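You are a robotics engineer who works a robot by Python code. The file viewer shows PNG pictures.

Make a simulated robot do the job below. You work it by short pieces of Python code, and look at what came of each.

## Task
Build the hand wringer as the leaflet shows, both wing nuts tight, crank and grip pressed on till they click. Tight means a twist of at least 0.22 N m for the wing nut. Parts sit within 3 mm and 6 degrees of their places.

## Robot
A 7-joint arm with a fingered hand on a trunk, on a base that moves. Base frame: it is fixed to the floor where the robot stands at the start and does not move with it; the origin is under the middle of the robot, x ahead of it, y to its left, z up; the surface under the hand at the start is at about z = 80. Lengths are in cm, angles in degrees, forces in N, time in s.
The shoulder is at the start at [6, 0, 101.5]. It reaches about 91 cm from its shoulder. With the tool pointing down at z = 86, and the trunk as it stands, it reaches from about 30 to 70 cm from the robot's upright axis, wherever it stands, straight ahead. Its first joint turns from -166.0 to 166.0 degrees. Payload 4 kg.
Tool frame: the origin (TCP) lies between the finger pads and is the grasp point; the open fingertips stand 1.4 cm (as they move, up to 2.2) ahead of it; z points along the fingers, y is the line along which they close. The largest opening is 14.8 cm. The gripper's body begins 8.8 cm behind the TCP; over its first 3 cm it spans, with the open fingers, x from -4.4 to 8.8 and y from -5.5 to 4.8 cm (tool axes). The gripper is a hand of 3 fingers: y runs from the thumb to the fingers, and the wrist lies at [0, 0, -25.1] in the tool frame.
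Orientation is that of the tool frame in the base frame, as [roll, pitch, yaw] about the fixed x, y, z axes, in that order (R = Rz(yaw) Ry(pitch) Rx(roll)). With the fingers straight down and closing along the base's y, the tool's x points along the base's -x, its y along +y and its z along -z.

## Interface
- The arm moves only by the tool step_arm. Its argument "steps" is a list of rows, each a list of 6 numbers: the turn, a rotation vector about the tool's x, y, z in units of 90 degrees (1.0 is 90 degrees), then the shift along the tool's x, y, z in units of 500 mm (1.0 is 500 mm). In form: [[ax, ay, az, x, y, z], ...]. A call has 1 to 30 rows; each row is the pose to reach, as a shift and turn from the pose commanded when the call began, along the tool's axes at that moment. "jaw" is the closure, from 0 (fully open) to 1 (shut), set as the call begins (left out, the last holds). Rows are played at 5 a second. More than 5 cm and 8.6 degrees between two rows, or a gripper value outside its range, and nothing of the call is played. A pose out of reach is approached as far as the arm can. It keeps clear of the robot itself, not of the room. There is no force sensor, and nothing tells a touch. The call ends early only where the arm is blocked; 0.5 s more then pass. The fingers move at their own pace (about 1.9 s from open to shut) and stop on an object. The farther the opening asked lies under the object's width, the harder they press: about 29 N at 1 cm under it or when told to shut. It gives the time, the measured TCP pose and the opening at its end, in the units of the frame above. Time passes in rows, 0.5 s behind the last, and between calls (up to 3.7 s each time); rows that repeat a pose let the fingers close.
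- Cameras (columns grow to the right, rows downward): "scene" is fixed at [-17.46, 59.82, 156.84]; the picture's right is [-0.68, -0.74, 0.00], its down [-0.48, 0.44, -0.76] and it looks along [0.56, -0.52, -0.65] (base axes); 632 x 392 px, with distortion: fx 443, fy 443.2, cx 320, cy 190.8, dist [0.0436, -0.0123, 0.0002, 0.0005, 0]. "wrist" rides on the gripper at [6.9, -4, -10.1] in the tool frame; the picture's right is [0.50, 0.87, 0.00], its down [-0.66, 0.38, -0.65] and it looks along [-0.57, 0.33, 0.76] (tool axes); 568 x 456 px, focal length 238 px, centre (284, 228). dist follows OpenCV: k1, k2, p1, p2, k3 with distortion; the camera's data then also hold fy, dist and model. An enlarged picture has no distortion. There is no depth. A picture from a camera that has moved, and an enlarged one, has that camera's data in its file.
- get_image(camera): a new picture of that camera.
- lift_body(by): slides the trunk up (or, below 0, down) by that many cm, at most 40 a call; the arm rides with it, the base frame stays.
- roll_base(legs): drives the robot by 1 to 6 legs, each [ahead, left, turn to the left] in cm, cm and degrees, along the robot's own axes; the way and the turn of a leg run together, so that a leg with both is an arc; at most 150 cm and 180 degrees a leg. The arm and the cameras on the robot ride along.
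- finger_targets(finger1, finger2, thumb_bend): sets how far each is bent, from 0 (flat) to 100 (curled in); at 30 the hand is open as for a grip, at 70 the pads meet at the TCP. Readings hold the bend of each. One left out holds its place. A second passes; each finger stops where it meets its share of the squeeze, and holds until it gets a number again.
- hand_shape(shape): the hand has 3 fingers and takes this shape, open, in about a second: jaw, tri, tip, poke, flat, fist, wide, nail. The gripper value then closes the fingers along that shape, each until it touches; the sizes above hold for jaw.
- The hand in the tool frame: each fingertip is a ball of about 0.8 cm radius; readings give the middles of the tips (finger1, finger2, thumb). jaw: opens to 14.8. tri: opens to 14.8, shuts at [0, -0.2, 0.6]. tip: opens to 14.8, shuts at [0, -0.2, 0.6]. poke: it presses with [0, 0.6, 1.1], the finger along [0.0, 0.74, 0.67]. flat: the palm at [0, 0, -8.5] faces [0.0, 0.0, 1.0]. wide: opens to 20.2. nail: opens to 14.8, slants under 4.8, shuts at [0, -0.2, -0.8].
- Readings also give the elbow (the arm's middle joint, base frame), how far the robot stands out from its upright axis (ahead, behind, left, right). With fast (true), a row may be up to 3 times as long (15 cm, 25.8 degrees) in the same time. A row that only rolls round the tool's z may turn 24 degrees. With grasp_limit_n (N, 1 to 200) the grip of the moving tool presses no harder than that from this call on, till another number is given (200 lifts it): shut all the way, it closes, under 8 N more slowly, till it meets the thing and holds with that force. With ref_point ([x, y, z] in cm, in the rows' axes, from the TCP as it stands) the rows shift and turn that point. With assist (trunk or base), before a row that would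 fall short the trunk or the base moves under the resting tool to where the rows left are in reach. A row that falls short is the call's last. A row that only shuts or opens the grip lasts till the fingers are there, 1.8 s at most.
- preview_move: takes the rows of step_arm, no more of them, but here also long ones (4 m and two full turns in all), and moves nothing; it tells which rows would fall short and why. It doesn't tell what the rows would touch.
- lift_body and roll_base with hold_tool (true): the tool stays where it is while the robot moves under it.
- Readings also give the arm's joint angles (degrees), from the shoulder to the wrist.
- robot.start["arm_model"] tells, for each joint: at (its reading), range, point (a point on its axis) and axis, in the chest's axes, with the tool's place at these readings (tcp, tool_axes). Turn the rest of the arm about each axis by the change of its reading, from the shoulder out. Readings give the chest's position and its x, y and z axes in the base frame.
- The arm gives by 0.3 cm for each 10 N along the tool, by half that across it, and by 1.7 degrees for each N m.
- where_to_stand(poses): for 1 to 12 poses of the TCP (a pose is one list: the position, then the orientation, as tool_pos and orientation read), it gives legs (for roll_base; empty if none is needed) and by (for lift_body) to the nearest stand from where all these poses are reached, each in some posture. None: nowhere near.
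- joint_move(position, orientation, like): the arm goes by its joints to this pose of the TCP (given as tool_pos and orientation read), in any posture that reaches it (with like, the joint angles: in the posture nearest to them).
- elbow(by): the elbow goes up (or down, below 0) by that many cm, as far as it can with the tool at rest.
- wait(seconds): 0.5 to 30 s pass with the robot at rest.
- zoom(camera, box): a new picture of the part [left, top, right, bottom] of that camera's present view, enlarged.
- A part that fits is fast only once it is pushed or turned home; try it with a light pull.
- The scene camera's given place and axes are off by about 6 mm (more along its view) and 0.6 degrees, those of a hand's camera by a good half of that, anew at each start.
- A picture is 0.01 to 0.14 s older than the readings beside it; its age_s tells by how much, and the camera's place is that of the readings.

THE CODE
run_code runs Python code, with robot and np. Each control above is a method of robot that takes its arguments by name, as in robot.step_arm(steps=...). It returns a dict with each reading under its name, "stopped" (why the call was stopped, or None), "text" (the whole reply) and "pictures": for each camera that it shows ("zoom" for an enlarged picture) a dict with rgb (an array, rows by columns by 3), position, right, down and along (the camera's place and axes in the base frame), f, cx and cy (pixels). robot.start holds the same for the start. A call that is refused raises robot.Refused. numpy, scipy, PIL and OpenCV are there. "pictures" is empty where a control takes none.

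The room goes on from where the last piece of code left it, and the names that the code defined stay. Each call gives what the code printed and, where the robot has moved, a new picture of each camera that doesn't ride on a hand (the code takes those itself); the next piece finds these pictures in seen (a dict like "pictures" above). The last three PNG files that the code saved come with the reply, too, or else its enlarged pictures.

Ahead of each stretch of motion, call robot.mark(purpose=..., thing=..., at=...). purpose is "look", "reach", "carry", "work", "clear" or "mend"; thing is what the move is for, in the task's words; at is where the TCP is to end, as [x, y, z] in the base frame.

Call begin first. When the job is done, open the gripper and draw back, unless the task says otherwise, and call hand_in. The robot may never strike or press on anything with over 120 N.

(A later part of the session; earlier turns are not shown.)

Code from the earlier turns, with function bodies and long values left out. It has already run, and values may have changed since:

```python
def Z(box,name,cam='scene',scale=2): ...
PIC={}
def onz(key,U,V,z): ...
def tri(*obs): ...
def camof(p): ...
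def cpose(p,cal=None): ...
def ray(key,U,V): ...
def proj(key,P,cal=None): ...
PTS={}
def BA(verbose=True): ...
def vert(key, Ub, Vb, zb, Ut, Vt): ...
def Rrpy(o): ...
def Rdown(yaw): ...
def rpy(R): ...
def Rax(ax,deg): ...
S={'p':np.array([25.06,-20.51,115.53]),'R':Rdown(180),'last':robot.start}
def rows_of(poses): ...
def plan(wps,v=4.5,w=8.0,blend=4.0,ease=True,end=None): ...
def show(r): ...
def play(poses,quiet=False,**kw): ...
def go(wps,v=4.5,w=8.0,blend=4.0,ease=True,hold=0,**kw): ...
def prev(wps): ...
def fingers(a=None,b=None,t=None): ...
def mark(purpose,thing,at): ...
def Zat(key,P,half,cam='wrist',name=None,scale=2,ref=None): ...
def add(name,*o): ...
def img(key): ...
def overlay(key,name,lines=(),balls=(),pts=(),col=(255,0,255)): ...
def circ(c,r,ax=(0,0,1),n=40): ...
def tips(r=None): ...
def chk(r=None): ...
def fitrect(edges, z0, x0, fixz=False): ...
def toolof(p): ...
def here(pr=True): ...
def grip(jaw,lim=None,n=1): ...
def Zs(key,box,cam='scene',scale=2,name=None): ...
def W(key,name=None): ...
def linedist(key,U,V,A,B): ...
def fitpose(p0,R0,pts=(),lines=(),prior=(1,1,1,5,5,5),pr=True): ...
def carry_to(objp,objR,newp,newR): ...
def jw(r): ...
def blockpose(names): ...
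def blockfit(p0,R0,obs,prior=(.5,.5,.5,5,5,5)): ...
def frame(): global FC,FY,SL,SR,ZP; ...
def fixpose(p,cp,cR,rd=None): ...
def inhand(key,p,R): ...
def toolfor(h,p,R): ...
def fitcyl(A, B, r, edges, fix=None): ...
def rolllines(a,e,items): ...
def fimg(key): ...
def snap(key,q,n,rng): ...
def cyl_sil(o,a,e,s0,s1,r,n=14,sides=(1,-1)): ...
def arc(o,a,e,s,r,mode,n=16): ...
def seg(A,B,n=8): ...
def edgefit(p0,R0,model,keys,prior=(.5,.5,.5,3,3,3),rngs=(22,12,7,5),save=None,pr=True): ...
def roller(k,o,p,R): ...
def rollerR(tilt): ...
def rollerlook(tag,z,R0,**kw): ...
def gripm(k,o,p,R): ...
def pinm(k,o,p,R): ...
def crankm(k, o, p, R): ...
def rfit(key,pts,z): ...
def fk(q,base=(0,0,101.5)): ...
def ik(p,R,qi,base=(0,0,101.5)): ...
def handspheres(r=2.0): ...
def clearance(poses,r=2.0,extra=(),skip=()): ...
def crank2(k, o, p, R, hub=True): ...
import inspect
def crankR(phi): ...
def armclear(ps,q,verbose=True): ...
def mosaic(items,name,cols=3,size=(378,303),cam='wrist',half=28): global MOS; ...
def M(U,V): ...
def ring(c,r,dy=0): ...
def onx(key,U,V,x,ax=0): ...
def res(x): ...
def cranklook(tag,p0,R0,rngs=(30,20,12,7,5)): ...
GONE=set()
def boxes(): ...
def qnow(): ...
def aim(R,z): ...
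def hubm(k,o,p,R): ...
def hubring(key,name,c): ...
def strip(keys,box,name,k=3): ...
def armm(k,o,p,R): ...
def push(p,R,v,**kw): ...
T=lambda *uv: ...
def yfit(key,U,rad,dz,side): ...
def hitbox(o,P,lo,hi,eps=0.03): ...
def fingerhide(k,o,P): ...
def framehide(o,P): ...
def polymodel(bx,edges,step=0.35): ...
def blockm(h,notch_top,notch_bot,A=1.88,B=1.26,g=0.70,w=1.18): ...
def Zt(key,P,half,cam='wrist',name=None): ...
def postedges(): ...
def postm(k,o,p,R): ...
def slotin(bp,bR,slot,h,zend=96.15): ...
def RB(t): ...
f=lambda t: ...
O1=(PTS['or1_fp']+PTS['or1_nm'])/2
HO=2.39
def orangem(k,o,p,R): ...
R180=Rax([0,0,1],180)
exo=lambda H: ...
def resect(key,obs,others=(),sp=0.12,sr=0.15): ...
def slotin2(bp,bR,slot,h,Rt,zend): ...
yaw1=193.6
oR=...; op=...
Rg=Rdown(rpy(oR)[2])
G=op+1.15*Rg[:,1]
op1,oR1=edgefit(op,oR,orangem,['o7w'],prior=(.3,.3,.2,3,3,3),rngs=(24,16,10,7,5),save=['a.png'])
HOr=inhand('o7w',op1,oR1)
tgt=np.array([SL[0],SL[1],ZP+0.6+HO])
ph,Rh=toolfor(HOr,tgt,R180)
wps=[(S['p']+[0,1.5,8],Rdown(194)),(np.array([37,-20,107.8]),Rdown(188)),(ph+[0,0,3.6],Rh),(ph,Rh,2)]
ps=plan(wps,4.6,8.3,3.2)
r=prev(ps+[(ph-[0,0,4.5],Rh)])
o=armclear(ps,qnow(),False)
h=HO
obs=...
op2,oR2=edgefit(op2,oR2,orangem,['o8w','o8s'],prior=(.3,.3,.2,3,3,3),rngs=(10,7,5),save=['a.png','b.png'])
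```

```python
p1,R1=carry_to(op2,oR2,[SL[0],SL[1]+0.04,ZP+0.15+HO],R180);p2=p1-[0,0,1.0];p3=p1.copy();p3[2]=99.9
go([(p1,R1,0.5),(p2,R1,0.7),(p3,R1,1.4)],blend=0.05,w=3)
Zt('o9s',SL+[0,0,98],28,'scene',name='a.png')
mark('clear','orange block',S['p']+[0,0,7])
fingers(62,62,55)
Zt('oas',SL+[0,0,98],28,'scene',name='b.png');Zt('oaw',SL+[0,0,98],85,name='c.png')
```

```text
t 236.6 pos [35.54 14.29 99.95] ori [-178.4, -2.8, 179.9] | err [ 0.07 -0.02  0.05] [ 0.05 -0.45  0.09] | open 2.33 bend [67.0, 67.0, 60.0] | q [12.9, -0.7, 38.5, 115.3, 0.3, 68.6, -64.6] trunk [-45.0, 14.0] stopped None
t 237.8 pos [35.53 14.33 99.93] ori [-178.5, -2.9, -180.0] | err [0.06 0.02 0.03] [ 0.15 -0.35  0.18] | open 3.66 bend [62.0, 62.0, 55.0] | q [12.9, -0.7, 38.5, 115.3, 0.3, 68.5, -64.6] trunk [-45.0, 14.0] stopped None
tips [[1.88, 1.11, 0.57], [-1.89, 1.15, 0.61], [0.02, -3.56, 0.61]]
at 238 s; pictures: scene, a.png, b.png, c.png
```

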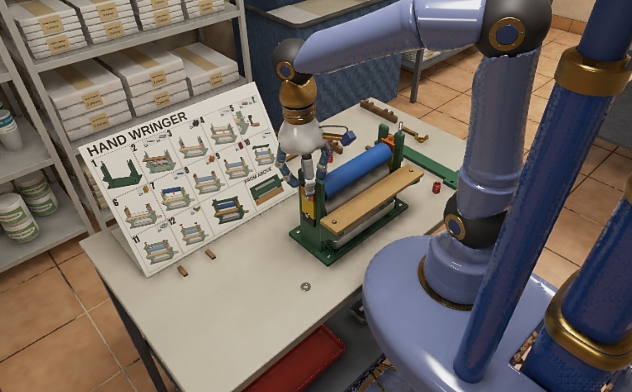

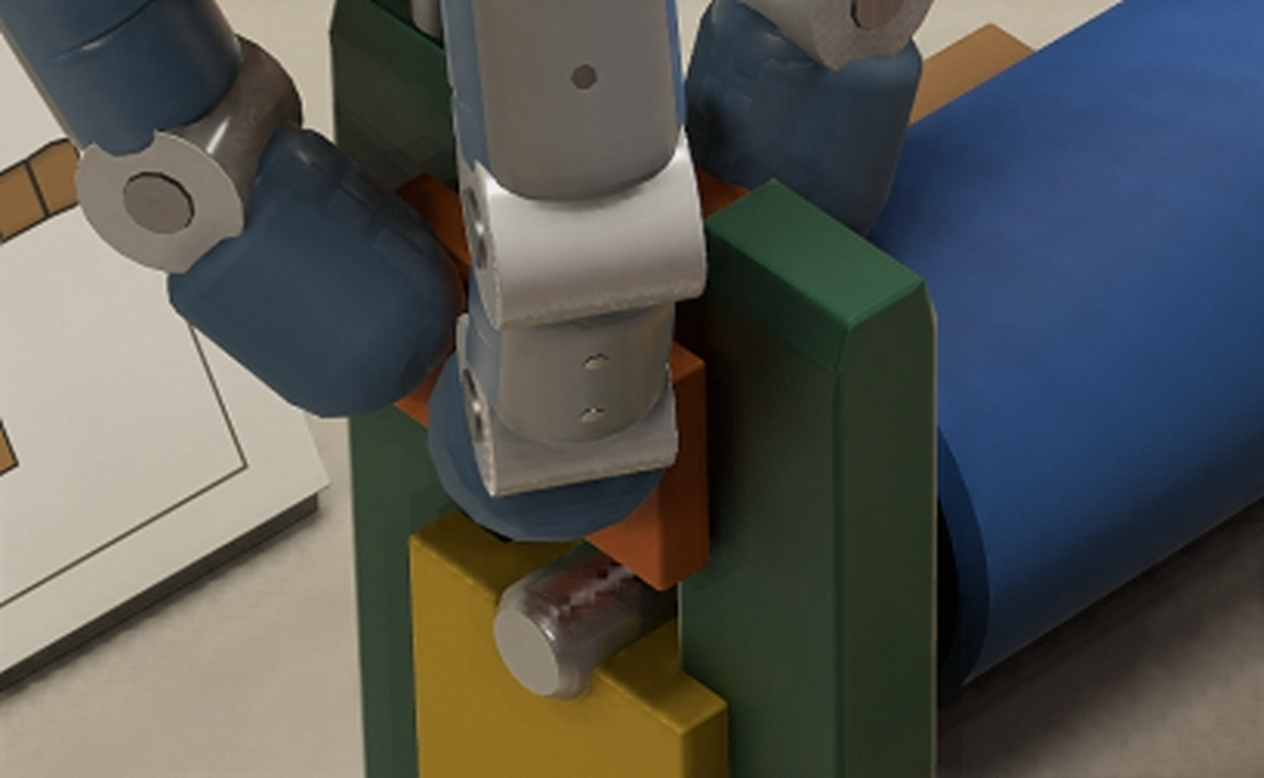

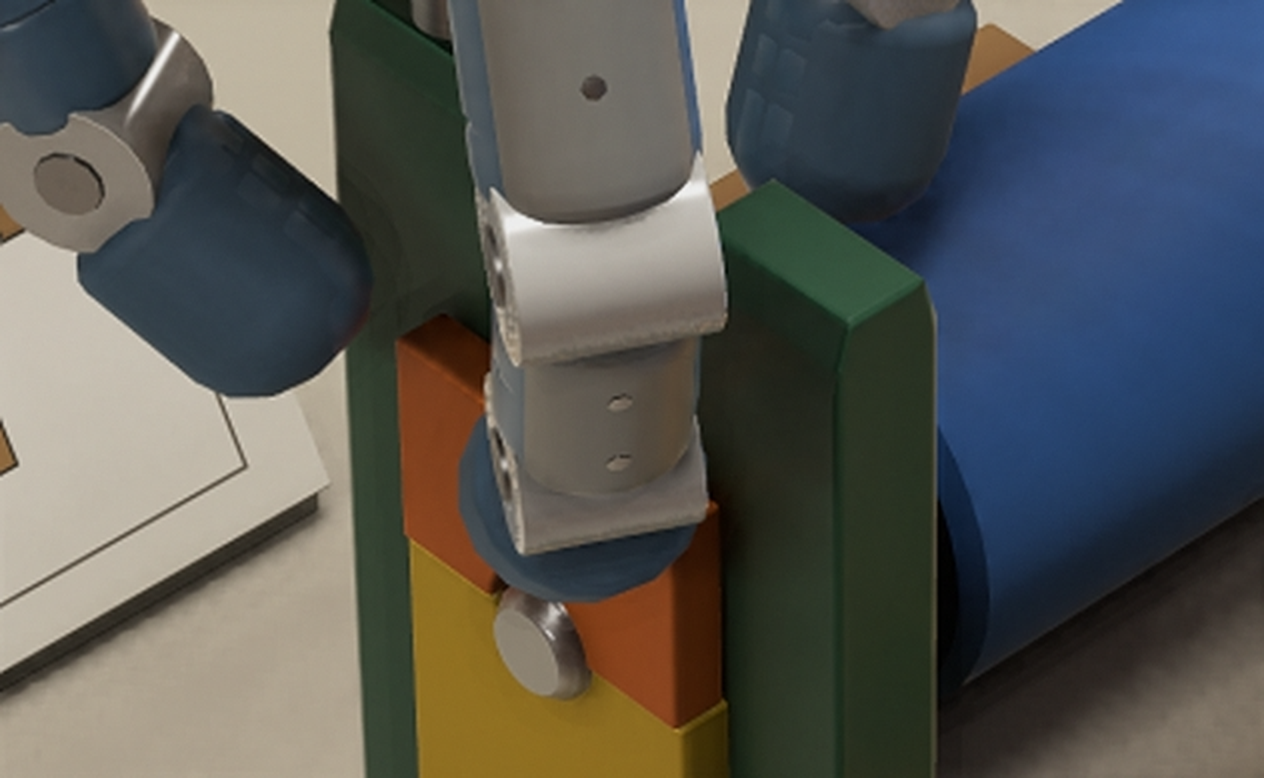

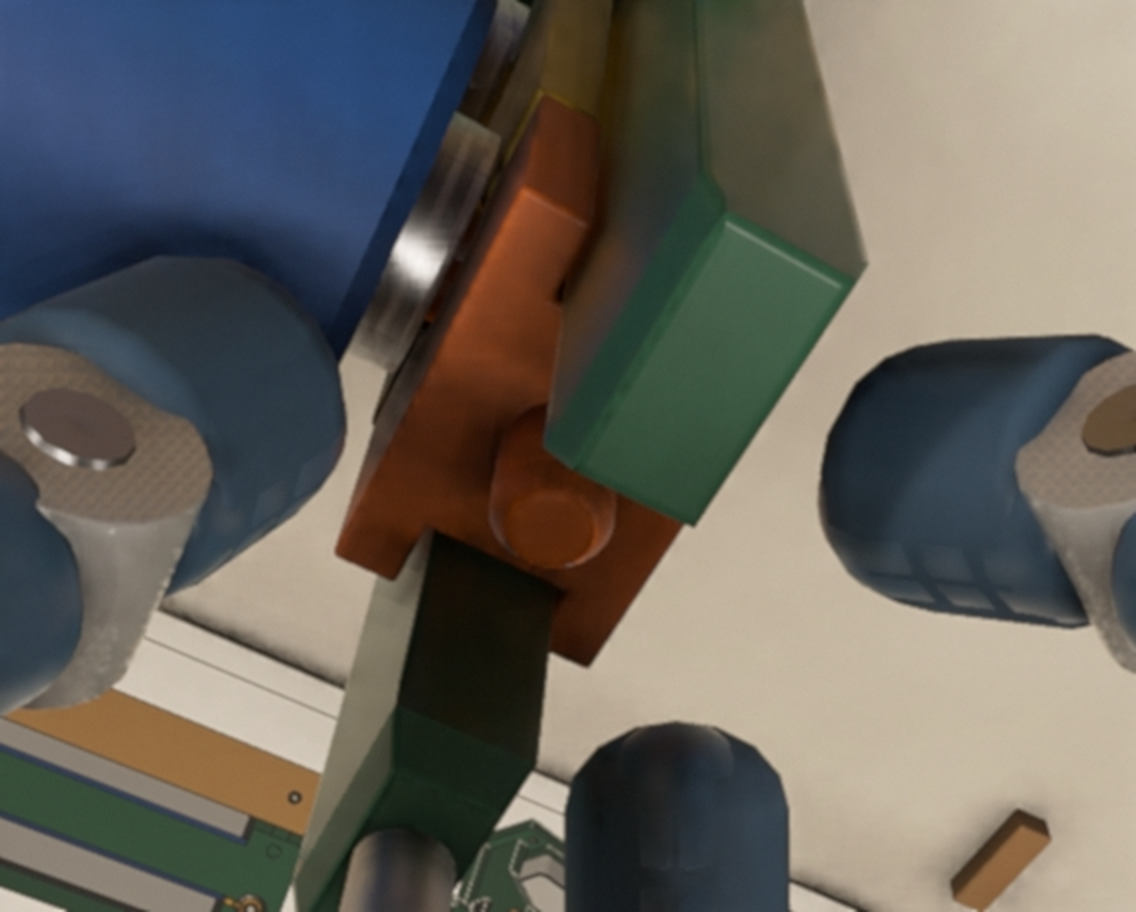

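```python
Zat('p0s',np.array([57.3,-12.5,81.5]),16,'scene')
SP1=np.array([57.3,-12.5,82.68])
Rg=Rdown(180);G=SP1+1.0*Rg[:,1];G[2]=82.35;HV=G+[0,0.3,4.0]
wps=[(S['p']+[0,0,7.5],Rg),(np.array([44,4,105]),Rg),(HV+[-0.8,1,5],Rg),(HV,Rg,3)]
ps=plan(wps,4.6,8,3);clearance(ps,r=[2.3,2.3,3.6]);r=prev(ps+[(G,Rg)]);o=armclear(ps+[(G,Rg)],qnow(),False)
assert 'every row' in r['text'] and min(a[2] for a in o)>3
mark('reach','spring',G)
play(ps,grasp_limit_n=9)
fingers(69,69,55)
Zt('p1w',SP1+[0,0,-1],45,name='a.png');Zt('p1s',SP1+[0,0,-1],16,'scene',name='b.png')
```

```text
{'cheekL': (0.9, 0), 'studL': (1.1, 0), 'spring1': (2.4, 12), 'blue2': (2.6, 0)} 13
every row is in reach
fingertips at the last pose, as now bent (base frame): [[55.4, -10.4, 81.8], [59.2, -10.3, 81.8], [57.3, -15.1, 81.8]]
t 240.9 pos [ 57.43 -11.43  86.37] ori [179.9, -0.1, -179.8] | err [ 0.13 -0.23  0.02] [0.1 0.1 0.2] | open 3.61 bend [62.0, 62.0, 55.0] | q [27.3, 39.5, 22.4, 85.0, -16.4, 58.8, -91.1] trunk [-45.0, 14.0] stopped None
t 242.2 pos [ 57.45 -11.44  86.32] ori [180.0, 0.0, -179.8] | err [ 0.15 -0.24 -0.03] [0.  0.  0.2] | open 2.77 bend [68.0, 68.0, 55.0] | q [27.3, 39.6, 22.3, 85.1, -16.4, 58.7, -91.1] trunk [-45.0, 14.0] stopped None
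tips [[1.02, 0.64, 0.57], [-1.07, 0.55, 0.7], [0.02, -3.56, 0.61]]
at 242 s; pictures: scene, a.png, b.png
```

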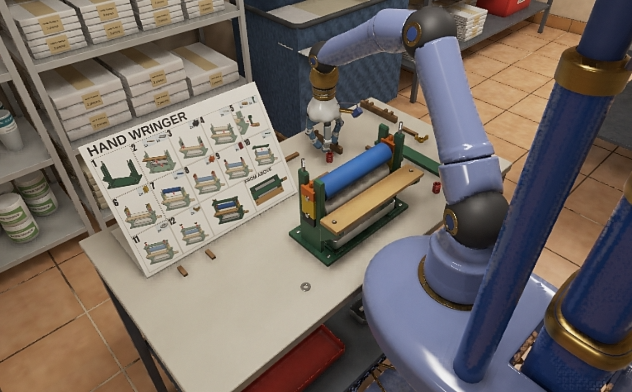

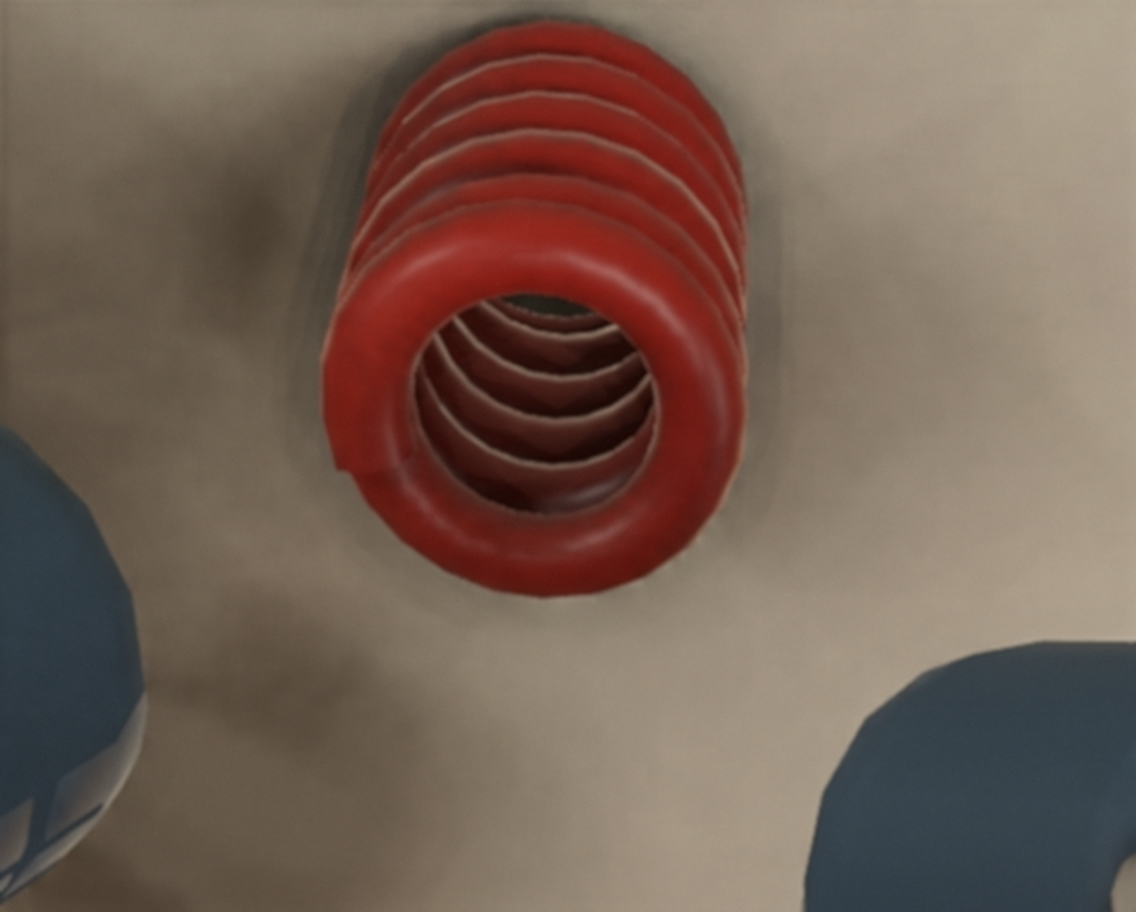

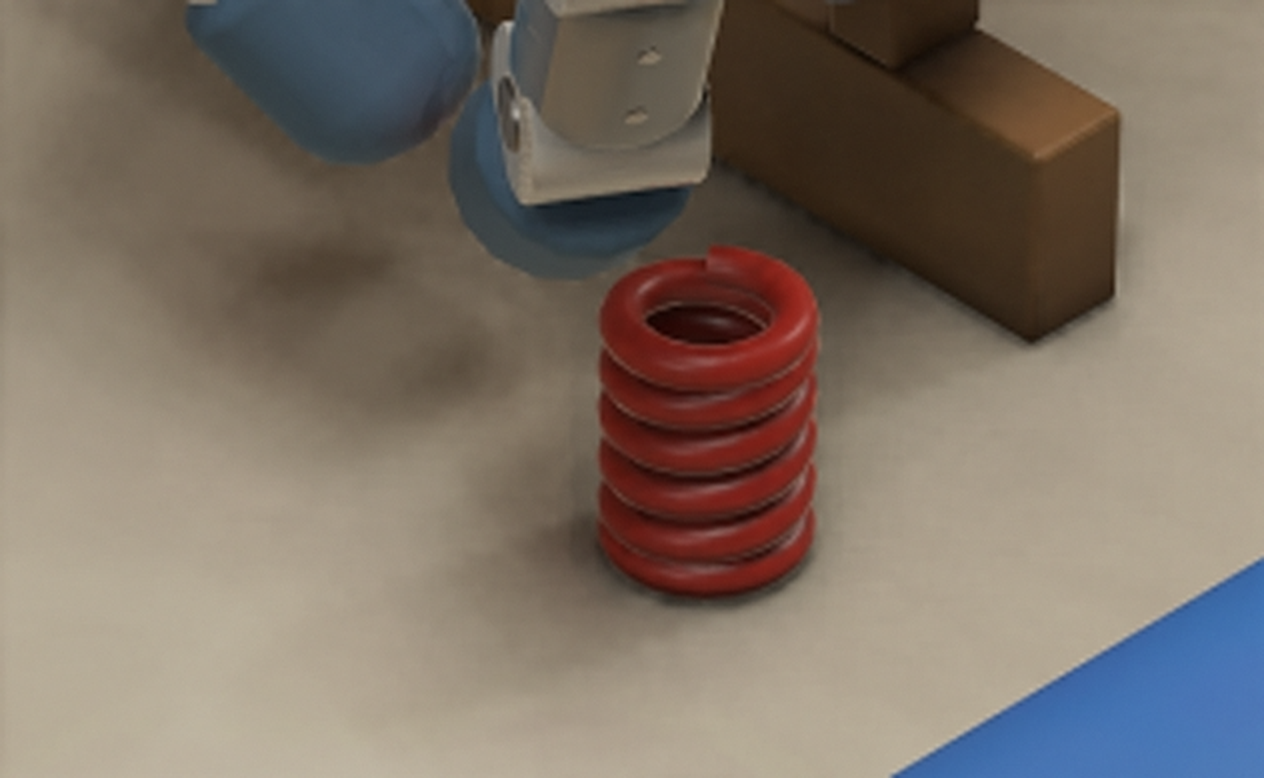

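```python
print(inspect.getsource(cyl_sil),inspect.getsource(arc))
SPG=dict(R=0.73,w=0.2,h=2.72)
def torus(o,c,R,Rr,rw,which,n=28):
    out=[]
    for t in np.linspace(0,2*np.pi,n,endpoint=False):
        u=R[:,0]*np.cos(t)+R[:,1]*np.sin(t);T=-R[:,0]*np.sin(t)+R[:,1]*np.cos(t);P=c+Rr*u
        v=o-P;v/=np.linalg.norm(v);m=np.cross(T,v);m/=np.linalg.norm(m)
        if m@u<0: m=-m
        near=u@(v-R[:,2]*(v@R[:,2]))/max(np.linalg.norm(v-R[:,2]*(v@R[:,2])),1e-6)
        if 'far' in which and near<0.2: out.append((P+rw*m,T))
        if 'near' in which and near>0.1: out.append((P+rw*m,T))
        if 'in' in which and near>0.1: out.append((P-rw*m,T))
    return out
def springm(k,o,p,R):
    e=R[:,2];g=SPG
    m=cyl_sil(o,p,e,0.3,g['h']-0.3,g['R']+g['w']-0.01,8)+torus(o,p+e*(g['h']-g['w']-0.04),R,g['R'],g['w'],('far','in'))+torus(o,p+e*(g['w']+0.04),R,g['R'],g['w'],('near',))
    P=np.array([a for a,b in m]);h=fingerhide(k,o,P)|framehide(o,P)
    return [x for x,hh in zip(m,h) if not hh]
s0=onz('p1w',535,400,82.55);s0[2]=80.05;print(s0,tri(('p1w',535,400),('p1s',709,315)))
sp,sR=edgefit(s0,np.eye(3),springm,['p1w','p1s'],prior=(.3,.3,.1,.3,.3,.01),rngs=(20,12,7,5),save=['a.png','b.png'])
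```

```text
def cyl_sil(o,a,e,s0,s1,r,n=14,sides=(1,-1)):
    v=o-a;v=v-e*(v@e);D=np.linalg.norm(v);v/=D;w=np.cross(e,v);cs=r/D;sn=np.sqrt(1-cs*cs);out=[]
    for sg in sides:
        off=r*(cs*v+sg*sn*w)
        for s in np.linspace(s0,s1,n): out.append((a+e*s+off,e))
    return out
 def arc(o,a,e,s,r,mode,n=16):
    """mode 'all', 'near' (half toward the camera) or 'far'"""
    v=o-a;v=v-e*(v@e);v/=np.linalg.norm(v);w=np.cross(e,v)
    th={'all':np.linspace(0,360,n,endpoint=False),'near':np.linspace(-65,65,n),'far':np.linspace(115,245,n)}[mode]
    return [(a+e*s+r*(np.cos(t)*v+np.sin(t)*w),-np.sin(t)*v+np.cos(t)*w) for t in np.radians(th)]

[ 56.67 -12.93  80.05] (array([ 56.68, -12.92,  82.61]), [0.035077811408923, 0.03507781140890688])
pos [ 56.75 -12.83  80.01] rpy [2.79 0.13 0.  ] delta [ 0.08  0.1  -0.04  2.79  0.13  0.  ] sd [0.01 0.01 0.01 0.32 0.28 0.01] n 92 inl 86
at 242 s; pictures: a.png, b.png
```

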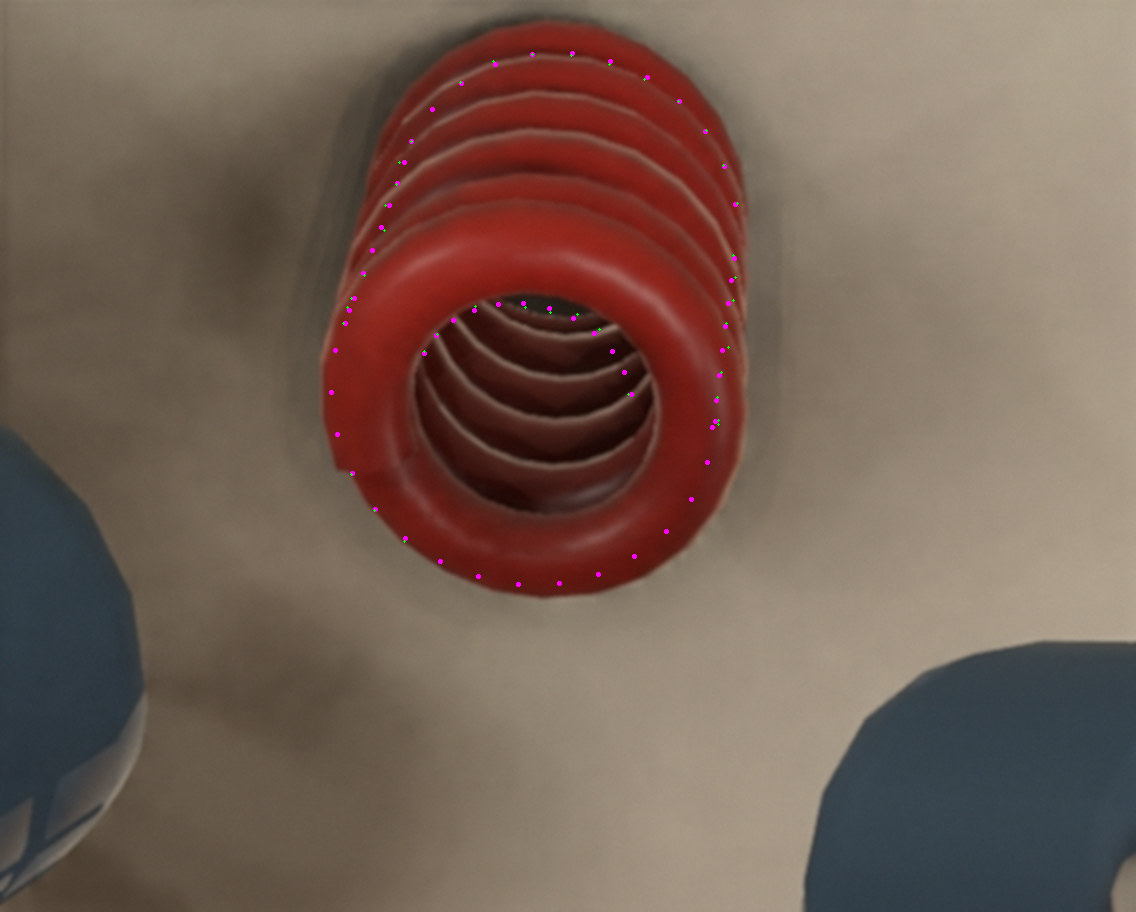

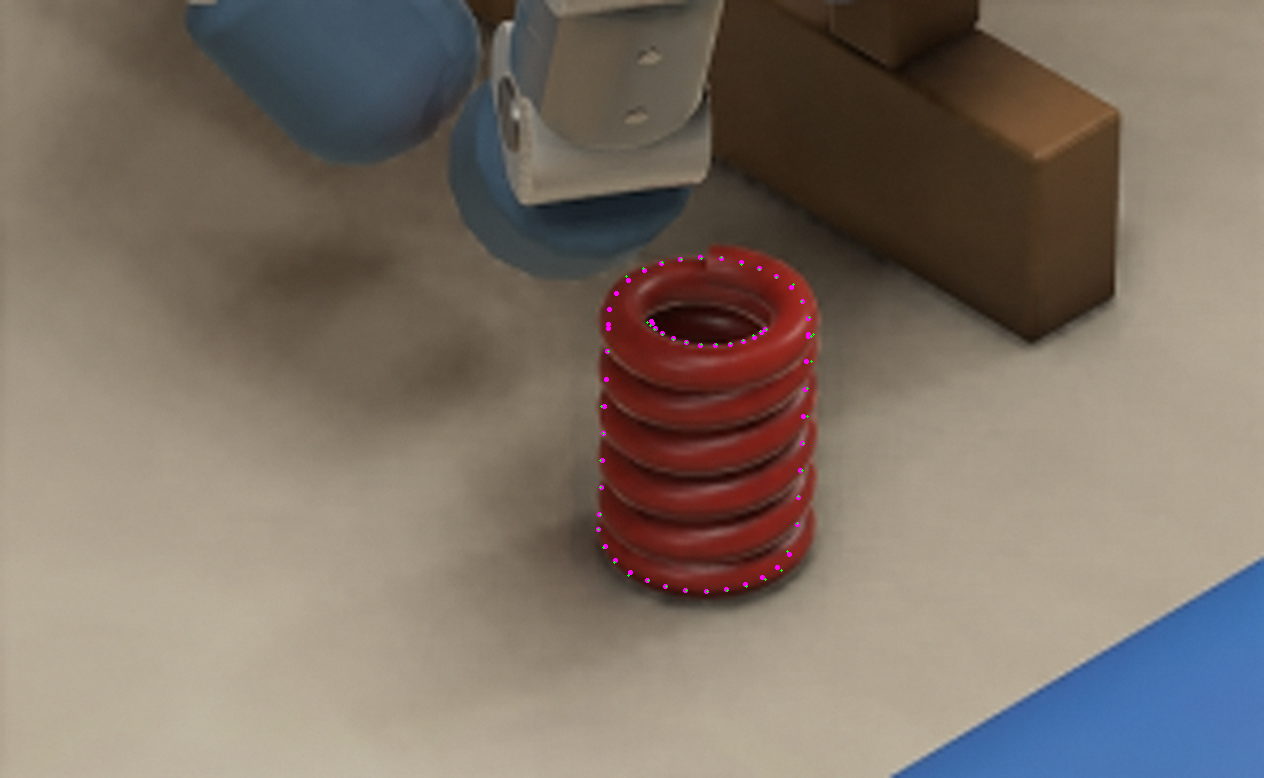

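```python
_fimg0=fimg
from scipy.ndimage import gaussian_filter
def fimg(key):
    ch=PIC[key].get('chan')
    if not ch: return _fimg0(key)
    if PIC[key].get('_c')!=ch:
        I=np.asarray(img(key),float)+6;s=I.sum(-1)
        v={'red':(I[...,0]-I[...,1])/s,'yel':(I[...,0]+I[...,1]-2*I[...,2])/s*0.7}[ch]
        v=gaussian_filter(np.clip(v,0.05,0.3),1.0)*600;PIC[key]['_I']=np.stack([v,v*0,v*0],-1);PIC[key]['_c']=ch
    return PIC[key]['_I']
SPG=dict(R=0.80,w=0.21,h=2.78)
def springm(k,o,p,R):
    e=R[:,2];g=SPG
    m=cyl_sil(o,p,e,0.3,g['h']-0.3,g['R']+g['w']-0.01,8)+torus(o,p+e*(g['h']-g['w']-0.04),R,g['R'],g['w'],('far',))+torus(o,p+e*(g['w']+0.04),R,g['R'],g['w'],('near',))
    P=np.array([a for a,b in m]);h=fingerhide(k,o,P)|framehide(o,P)
    return [x for x,hh in zip(m,h) if not hh]
for k in ('p1w','p1s'): PIC[k]['chan']='red'
sp,sR=edgefit(s0,np.eye(3),springm,['p1w','p1s'],prior=(.3,.3,.1,.3,.3,.01),rngs=(20,12,7,5),save=['a.png','b.png'])
```

```text
pos [ 56.7  -12.92  80.01] rpy [ 0.02 -0.02 -0.  ] delta [ 0.03  0.01 -0.04  0.02 -0.02 -0.  ] sd [0.01 0.01 0.01 0.21 0.24 0.01] n 86 inl 82
at 242 s; pictures: a.png, b.png
```

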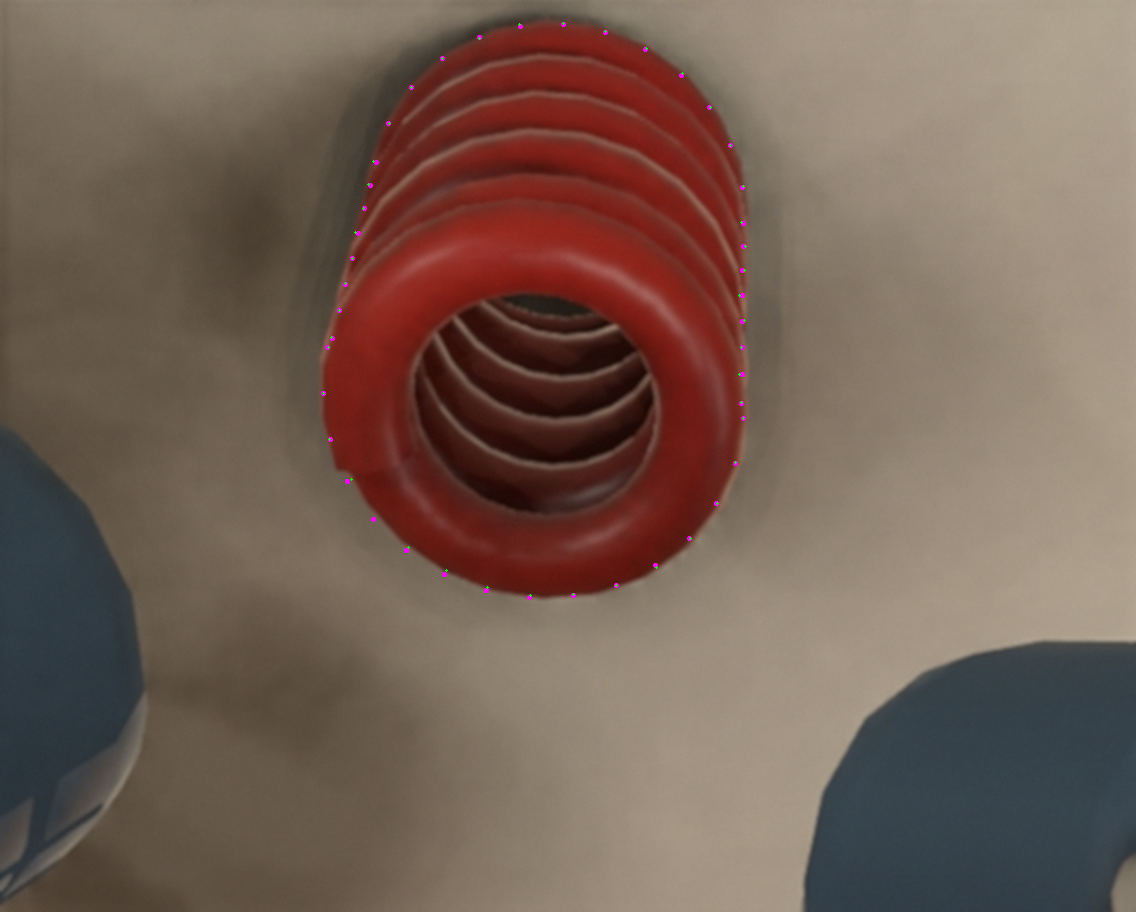

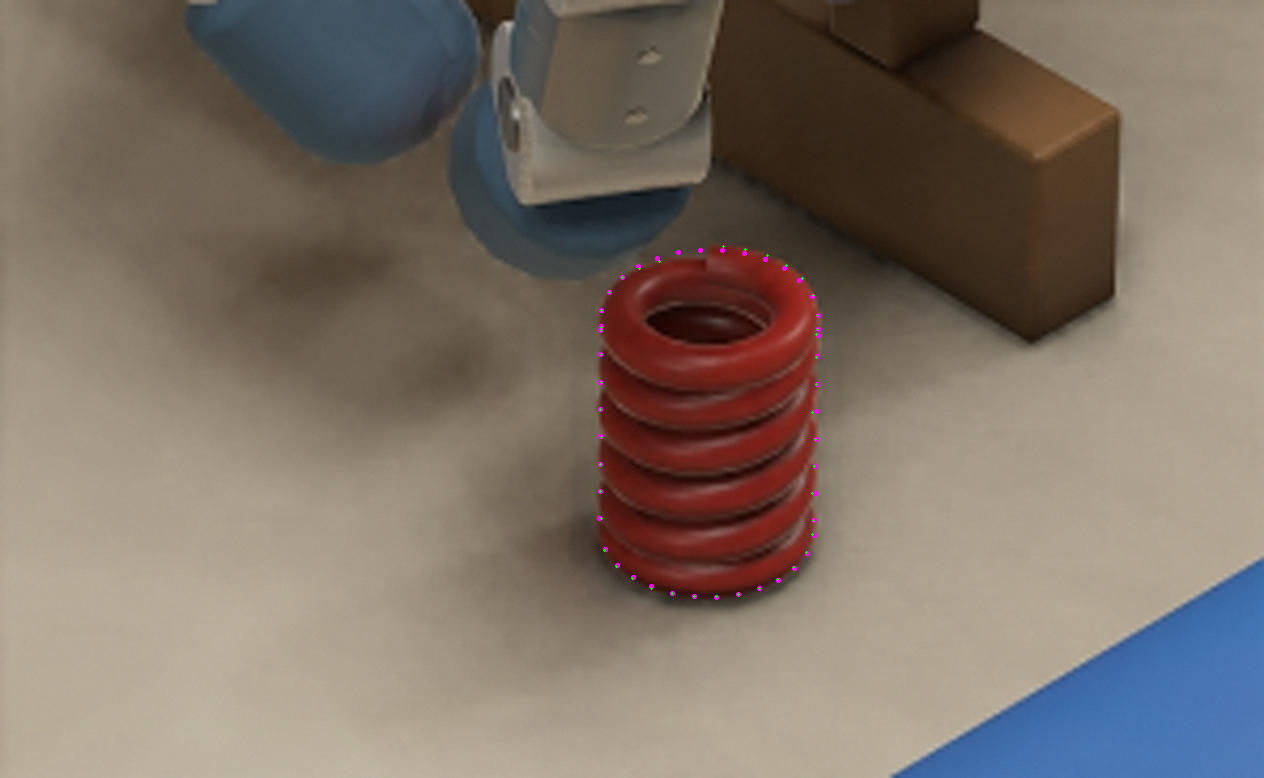

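```python
def terr(key): return PIC[key]['tool'][0]-PIC[key]['cmd'][0]
er=terr('p1w');print(er)
G=np.array([sp[0],sp[1]+1.08,82.4])-er*[0.7,0.7,0];G1=G+[0,0.22,0.15]
go([(G1+[0,0,1.9],Rg),(G1,Rg,1.2),(G,Rg,0.5)],v=2.2,blend=0.15)
Zt('p2w',sp+[0,0,1.5],55,name='a.png')
fingers(69.3,69.3,62)
Zt('p3w',sp+[0,0,1.5],55);Zt('p3s',sp+[0,0,1.5],16,'scene')
for k in ('p3w','p3s'): PIC[k]['chan']='red'
sp1,sR1=edgefit(sp,np.eye(3),springm,['p3w','p3s'],prior=(.3,.3,.1,4,4,.01),rngs=(30,20,12,7,5),save=['b.png','c.png']);print(inhand('p3w',sp1,sR1))
```

```text
[ 0.09 -0.12 -0.01]
t 243.5 pos [ 56.68 -11.99  82.42] ori [179.9, -0.1, -179.8] | err [ 0.04 -0.24  0.02] [0.1 0.1 0.2] | open 2.73 bend [69.0, 69.0, 55.0] | q [27.7, 42.1, 21.2, 88.4, -17.7, 52.9, -90.8] trunk [-45.0, 14.0] stopped None
t 244.7 pos [ 56.68 -11.98  82.43] ori [180.0, 0.0, -179.8] | err [ 0.04 -0.23  0.03] [0.  0.  0.2] | open 1.56 bend [68.0, 68.0, 62.0] | q [27.7, 42.0, 21.2, 88.4, -17.7, 52.9, -90.8] trunk [-45.0, 14.0] stopped None
tips [[0.94, 0.72, 0.55], [-1.03, 0.65, 0.59], [0.04, -2.18, 0.62]]
pos [ 56.8  -12.48  80.15] rpy [13.8  -6.12 -0.74] delta [ 0.1   0.43  0.15 13.75 -6.18 -0.  ] sd [0.08 0.05 0.21 1.1  2.4  0.01] n 15 inl 15
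(array([-0.14, -0.62,  2.25]), array([[-0.99,  0.01,  0.11],
       [-0.02,  0.97, -0.24],
       [-0.11, -0.24, -0.97]]))
at 245 s; pictures: scene, a.png, b.png, c.png
```

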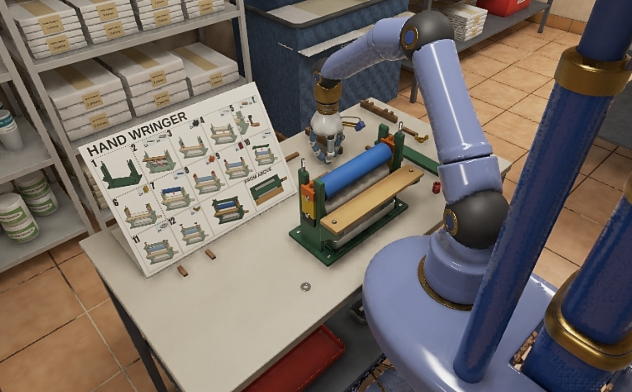

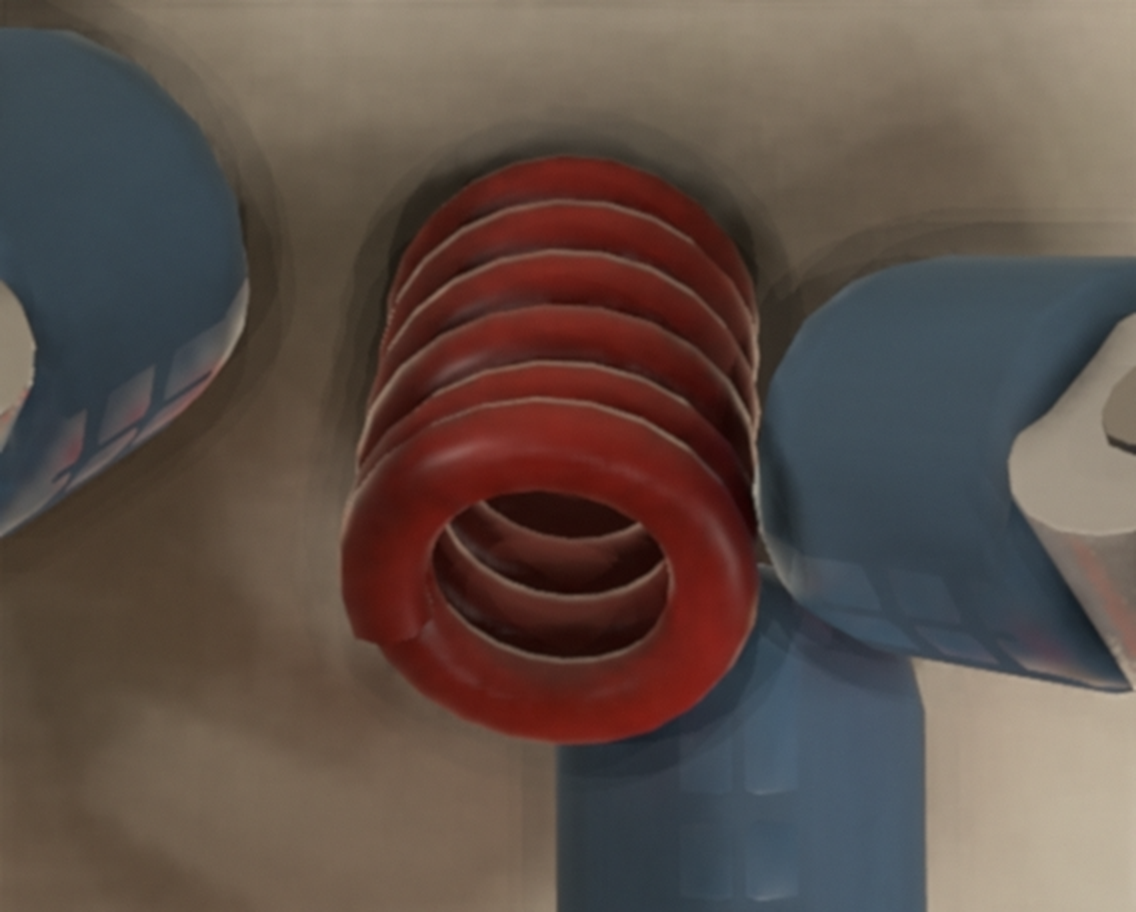

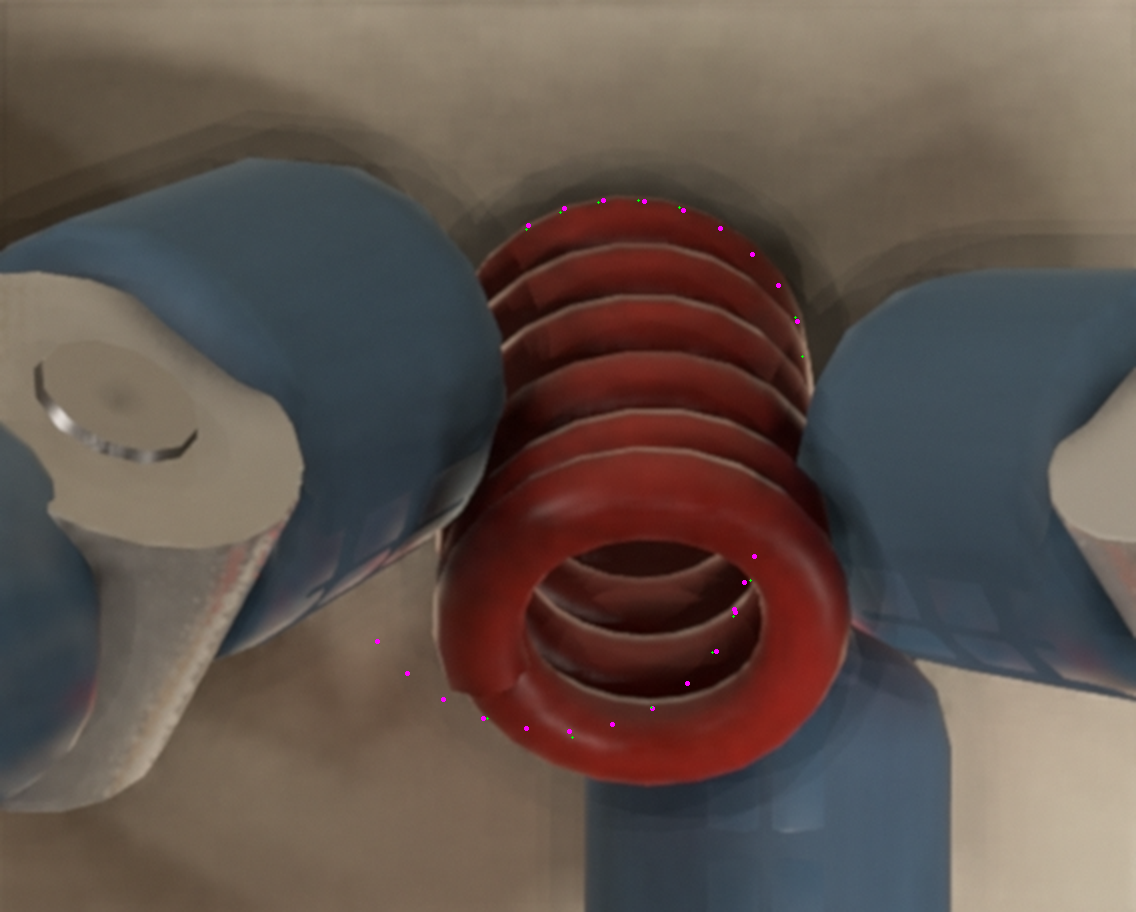

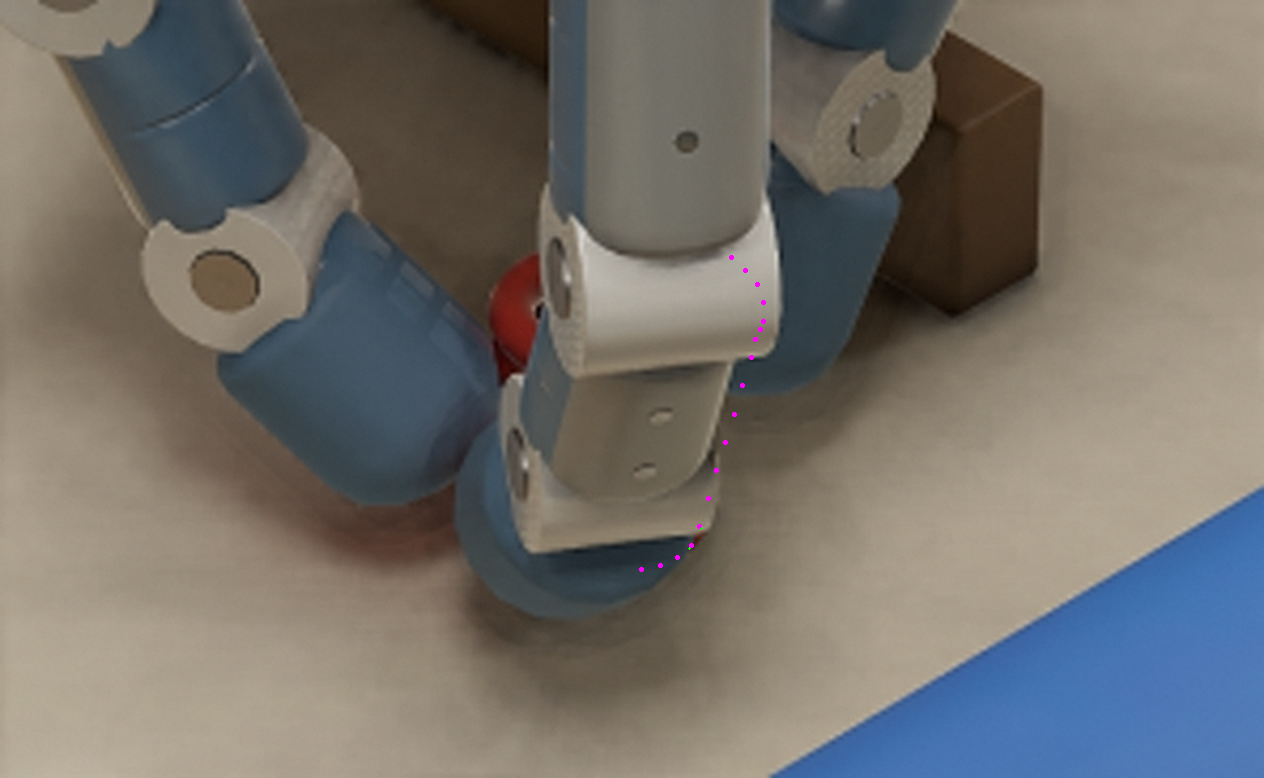

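```python
sp1,sR1=edgefit(sp+[0.05,0.42,0],np.eye(3),springm,['p3w'],prior=(.3,.3,.03,4,4,.01),rngs=(24,16,10,7,5),save=['a.png']);HS=inhand('p3w',sp1,sR1);print(HS)
Zt('p3l',SL+[0,0,99],22,'scene');Zt('p3r',SR+[0,0,99],22,'scene')
oLp,oLR=edgefit(SL+[0,0,98.17],np.eye(3),orangem,['p3l'],prior=(.1,.1,.03,1,1,1),rngs=(14,10,7,5),save=['b.png'])
oRp,oRR=edgefit(SR+[0,0,98.17],np.eye(3),orangem,['p3r'],prior=(.1,.1,.03,1,1,1),rngs=(14,10,7,5),save=['c.png'])
```

```text
pos [ 56.78 -12.61  80.01] rpy [-6.02  0.29 -0.02] delta [ 0.02 -0.11  0.01 -6.02  0.29 -0.  ] sd [0.02 0.03 0.03 1.18 1.31 0.01] n 24 inl 24
(array([-0.11, -0.75,  2.39]), array([[-1.  , -0.  , -0.01],
       [-0.  ,  0.99,  0.11],
       [ 0.01,  0.11, -0.99]]))
pos [35.31 13.1  98.17] rpy [-1.   -0.5   0.04] delta [-0.01 -0.02  0.   -1.   -0.5   0.03] sd [0.03 0.02 0.03 0.49 0.38 0.33] n 28 inl 28
pos [ 35.33 -11.89  98.17] rpy [-0.31 -0.43  0.55] delta [ 0.03 -0.01  0.   -0.31 -0.43  0.55] sd [0.03 0.04 0.03 0.76 0.42 0.56] n 26 inl 26
at 245 s; pictures: a.png, b.png, c.png
```

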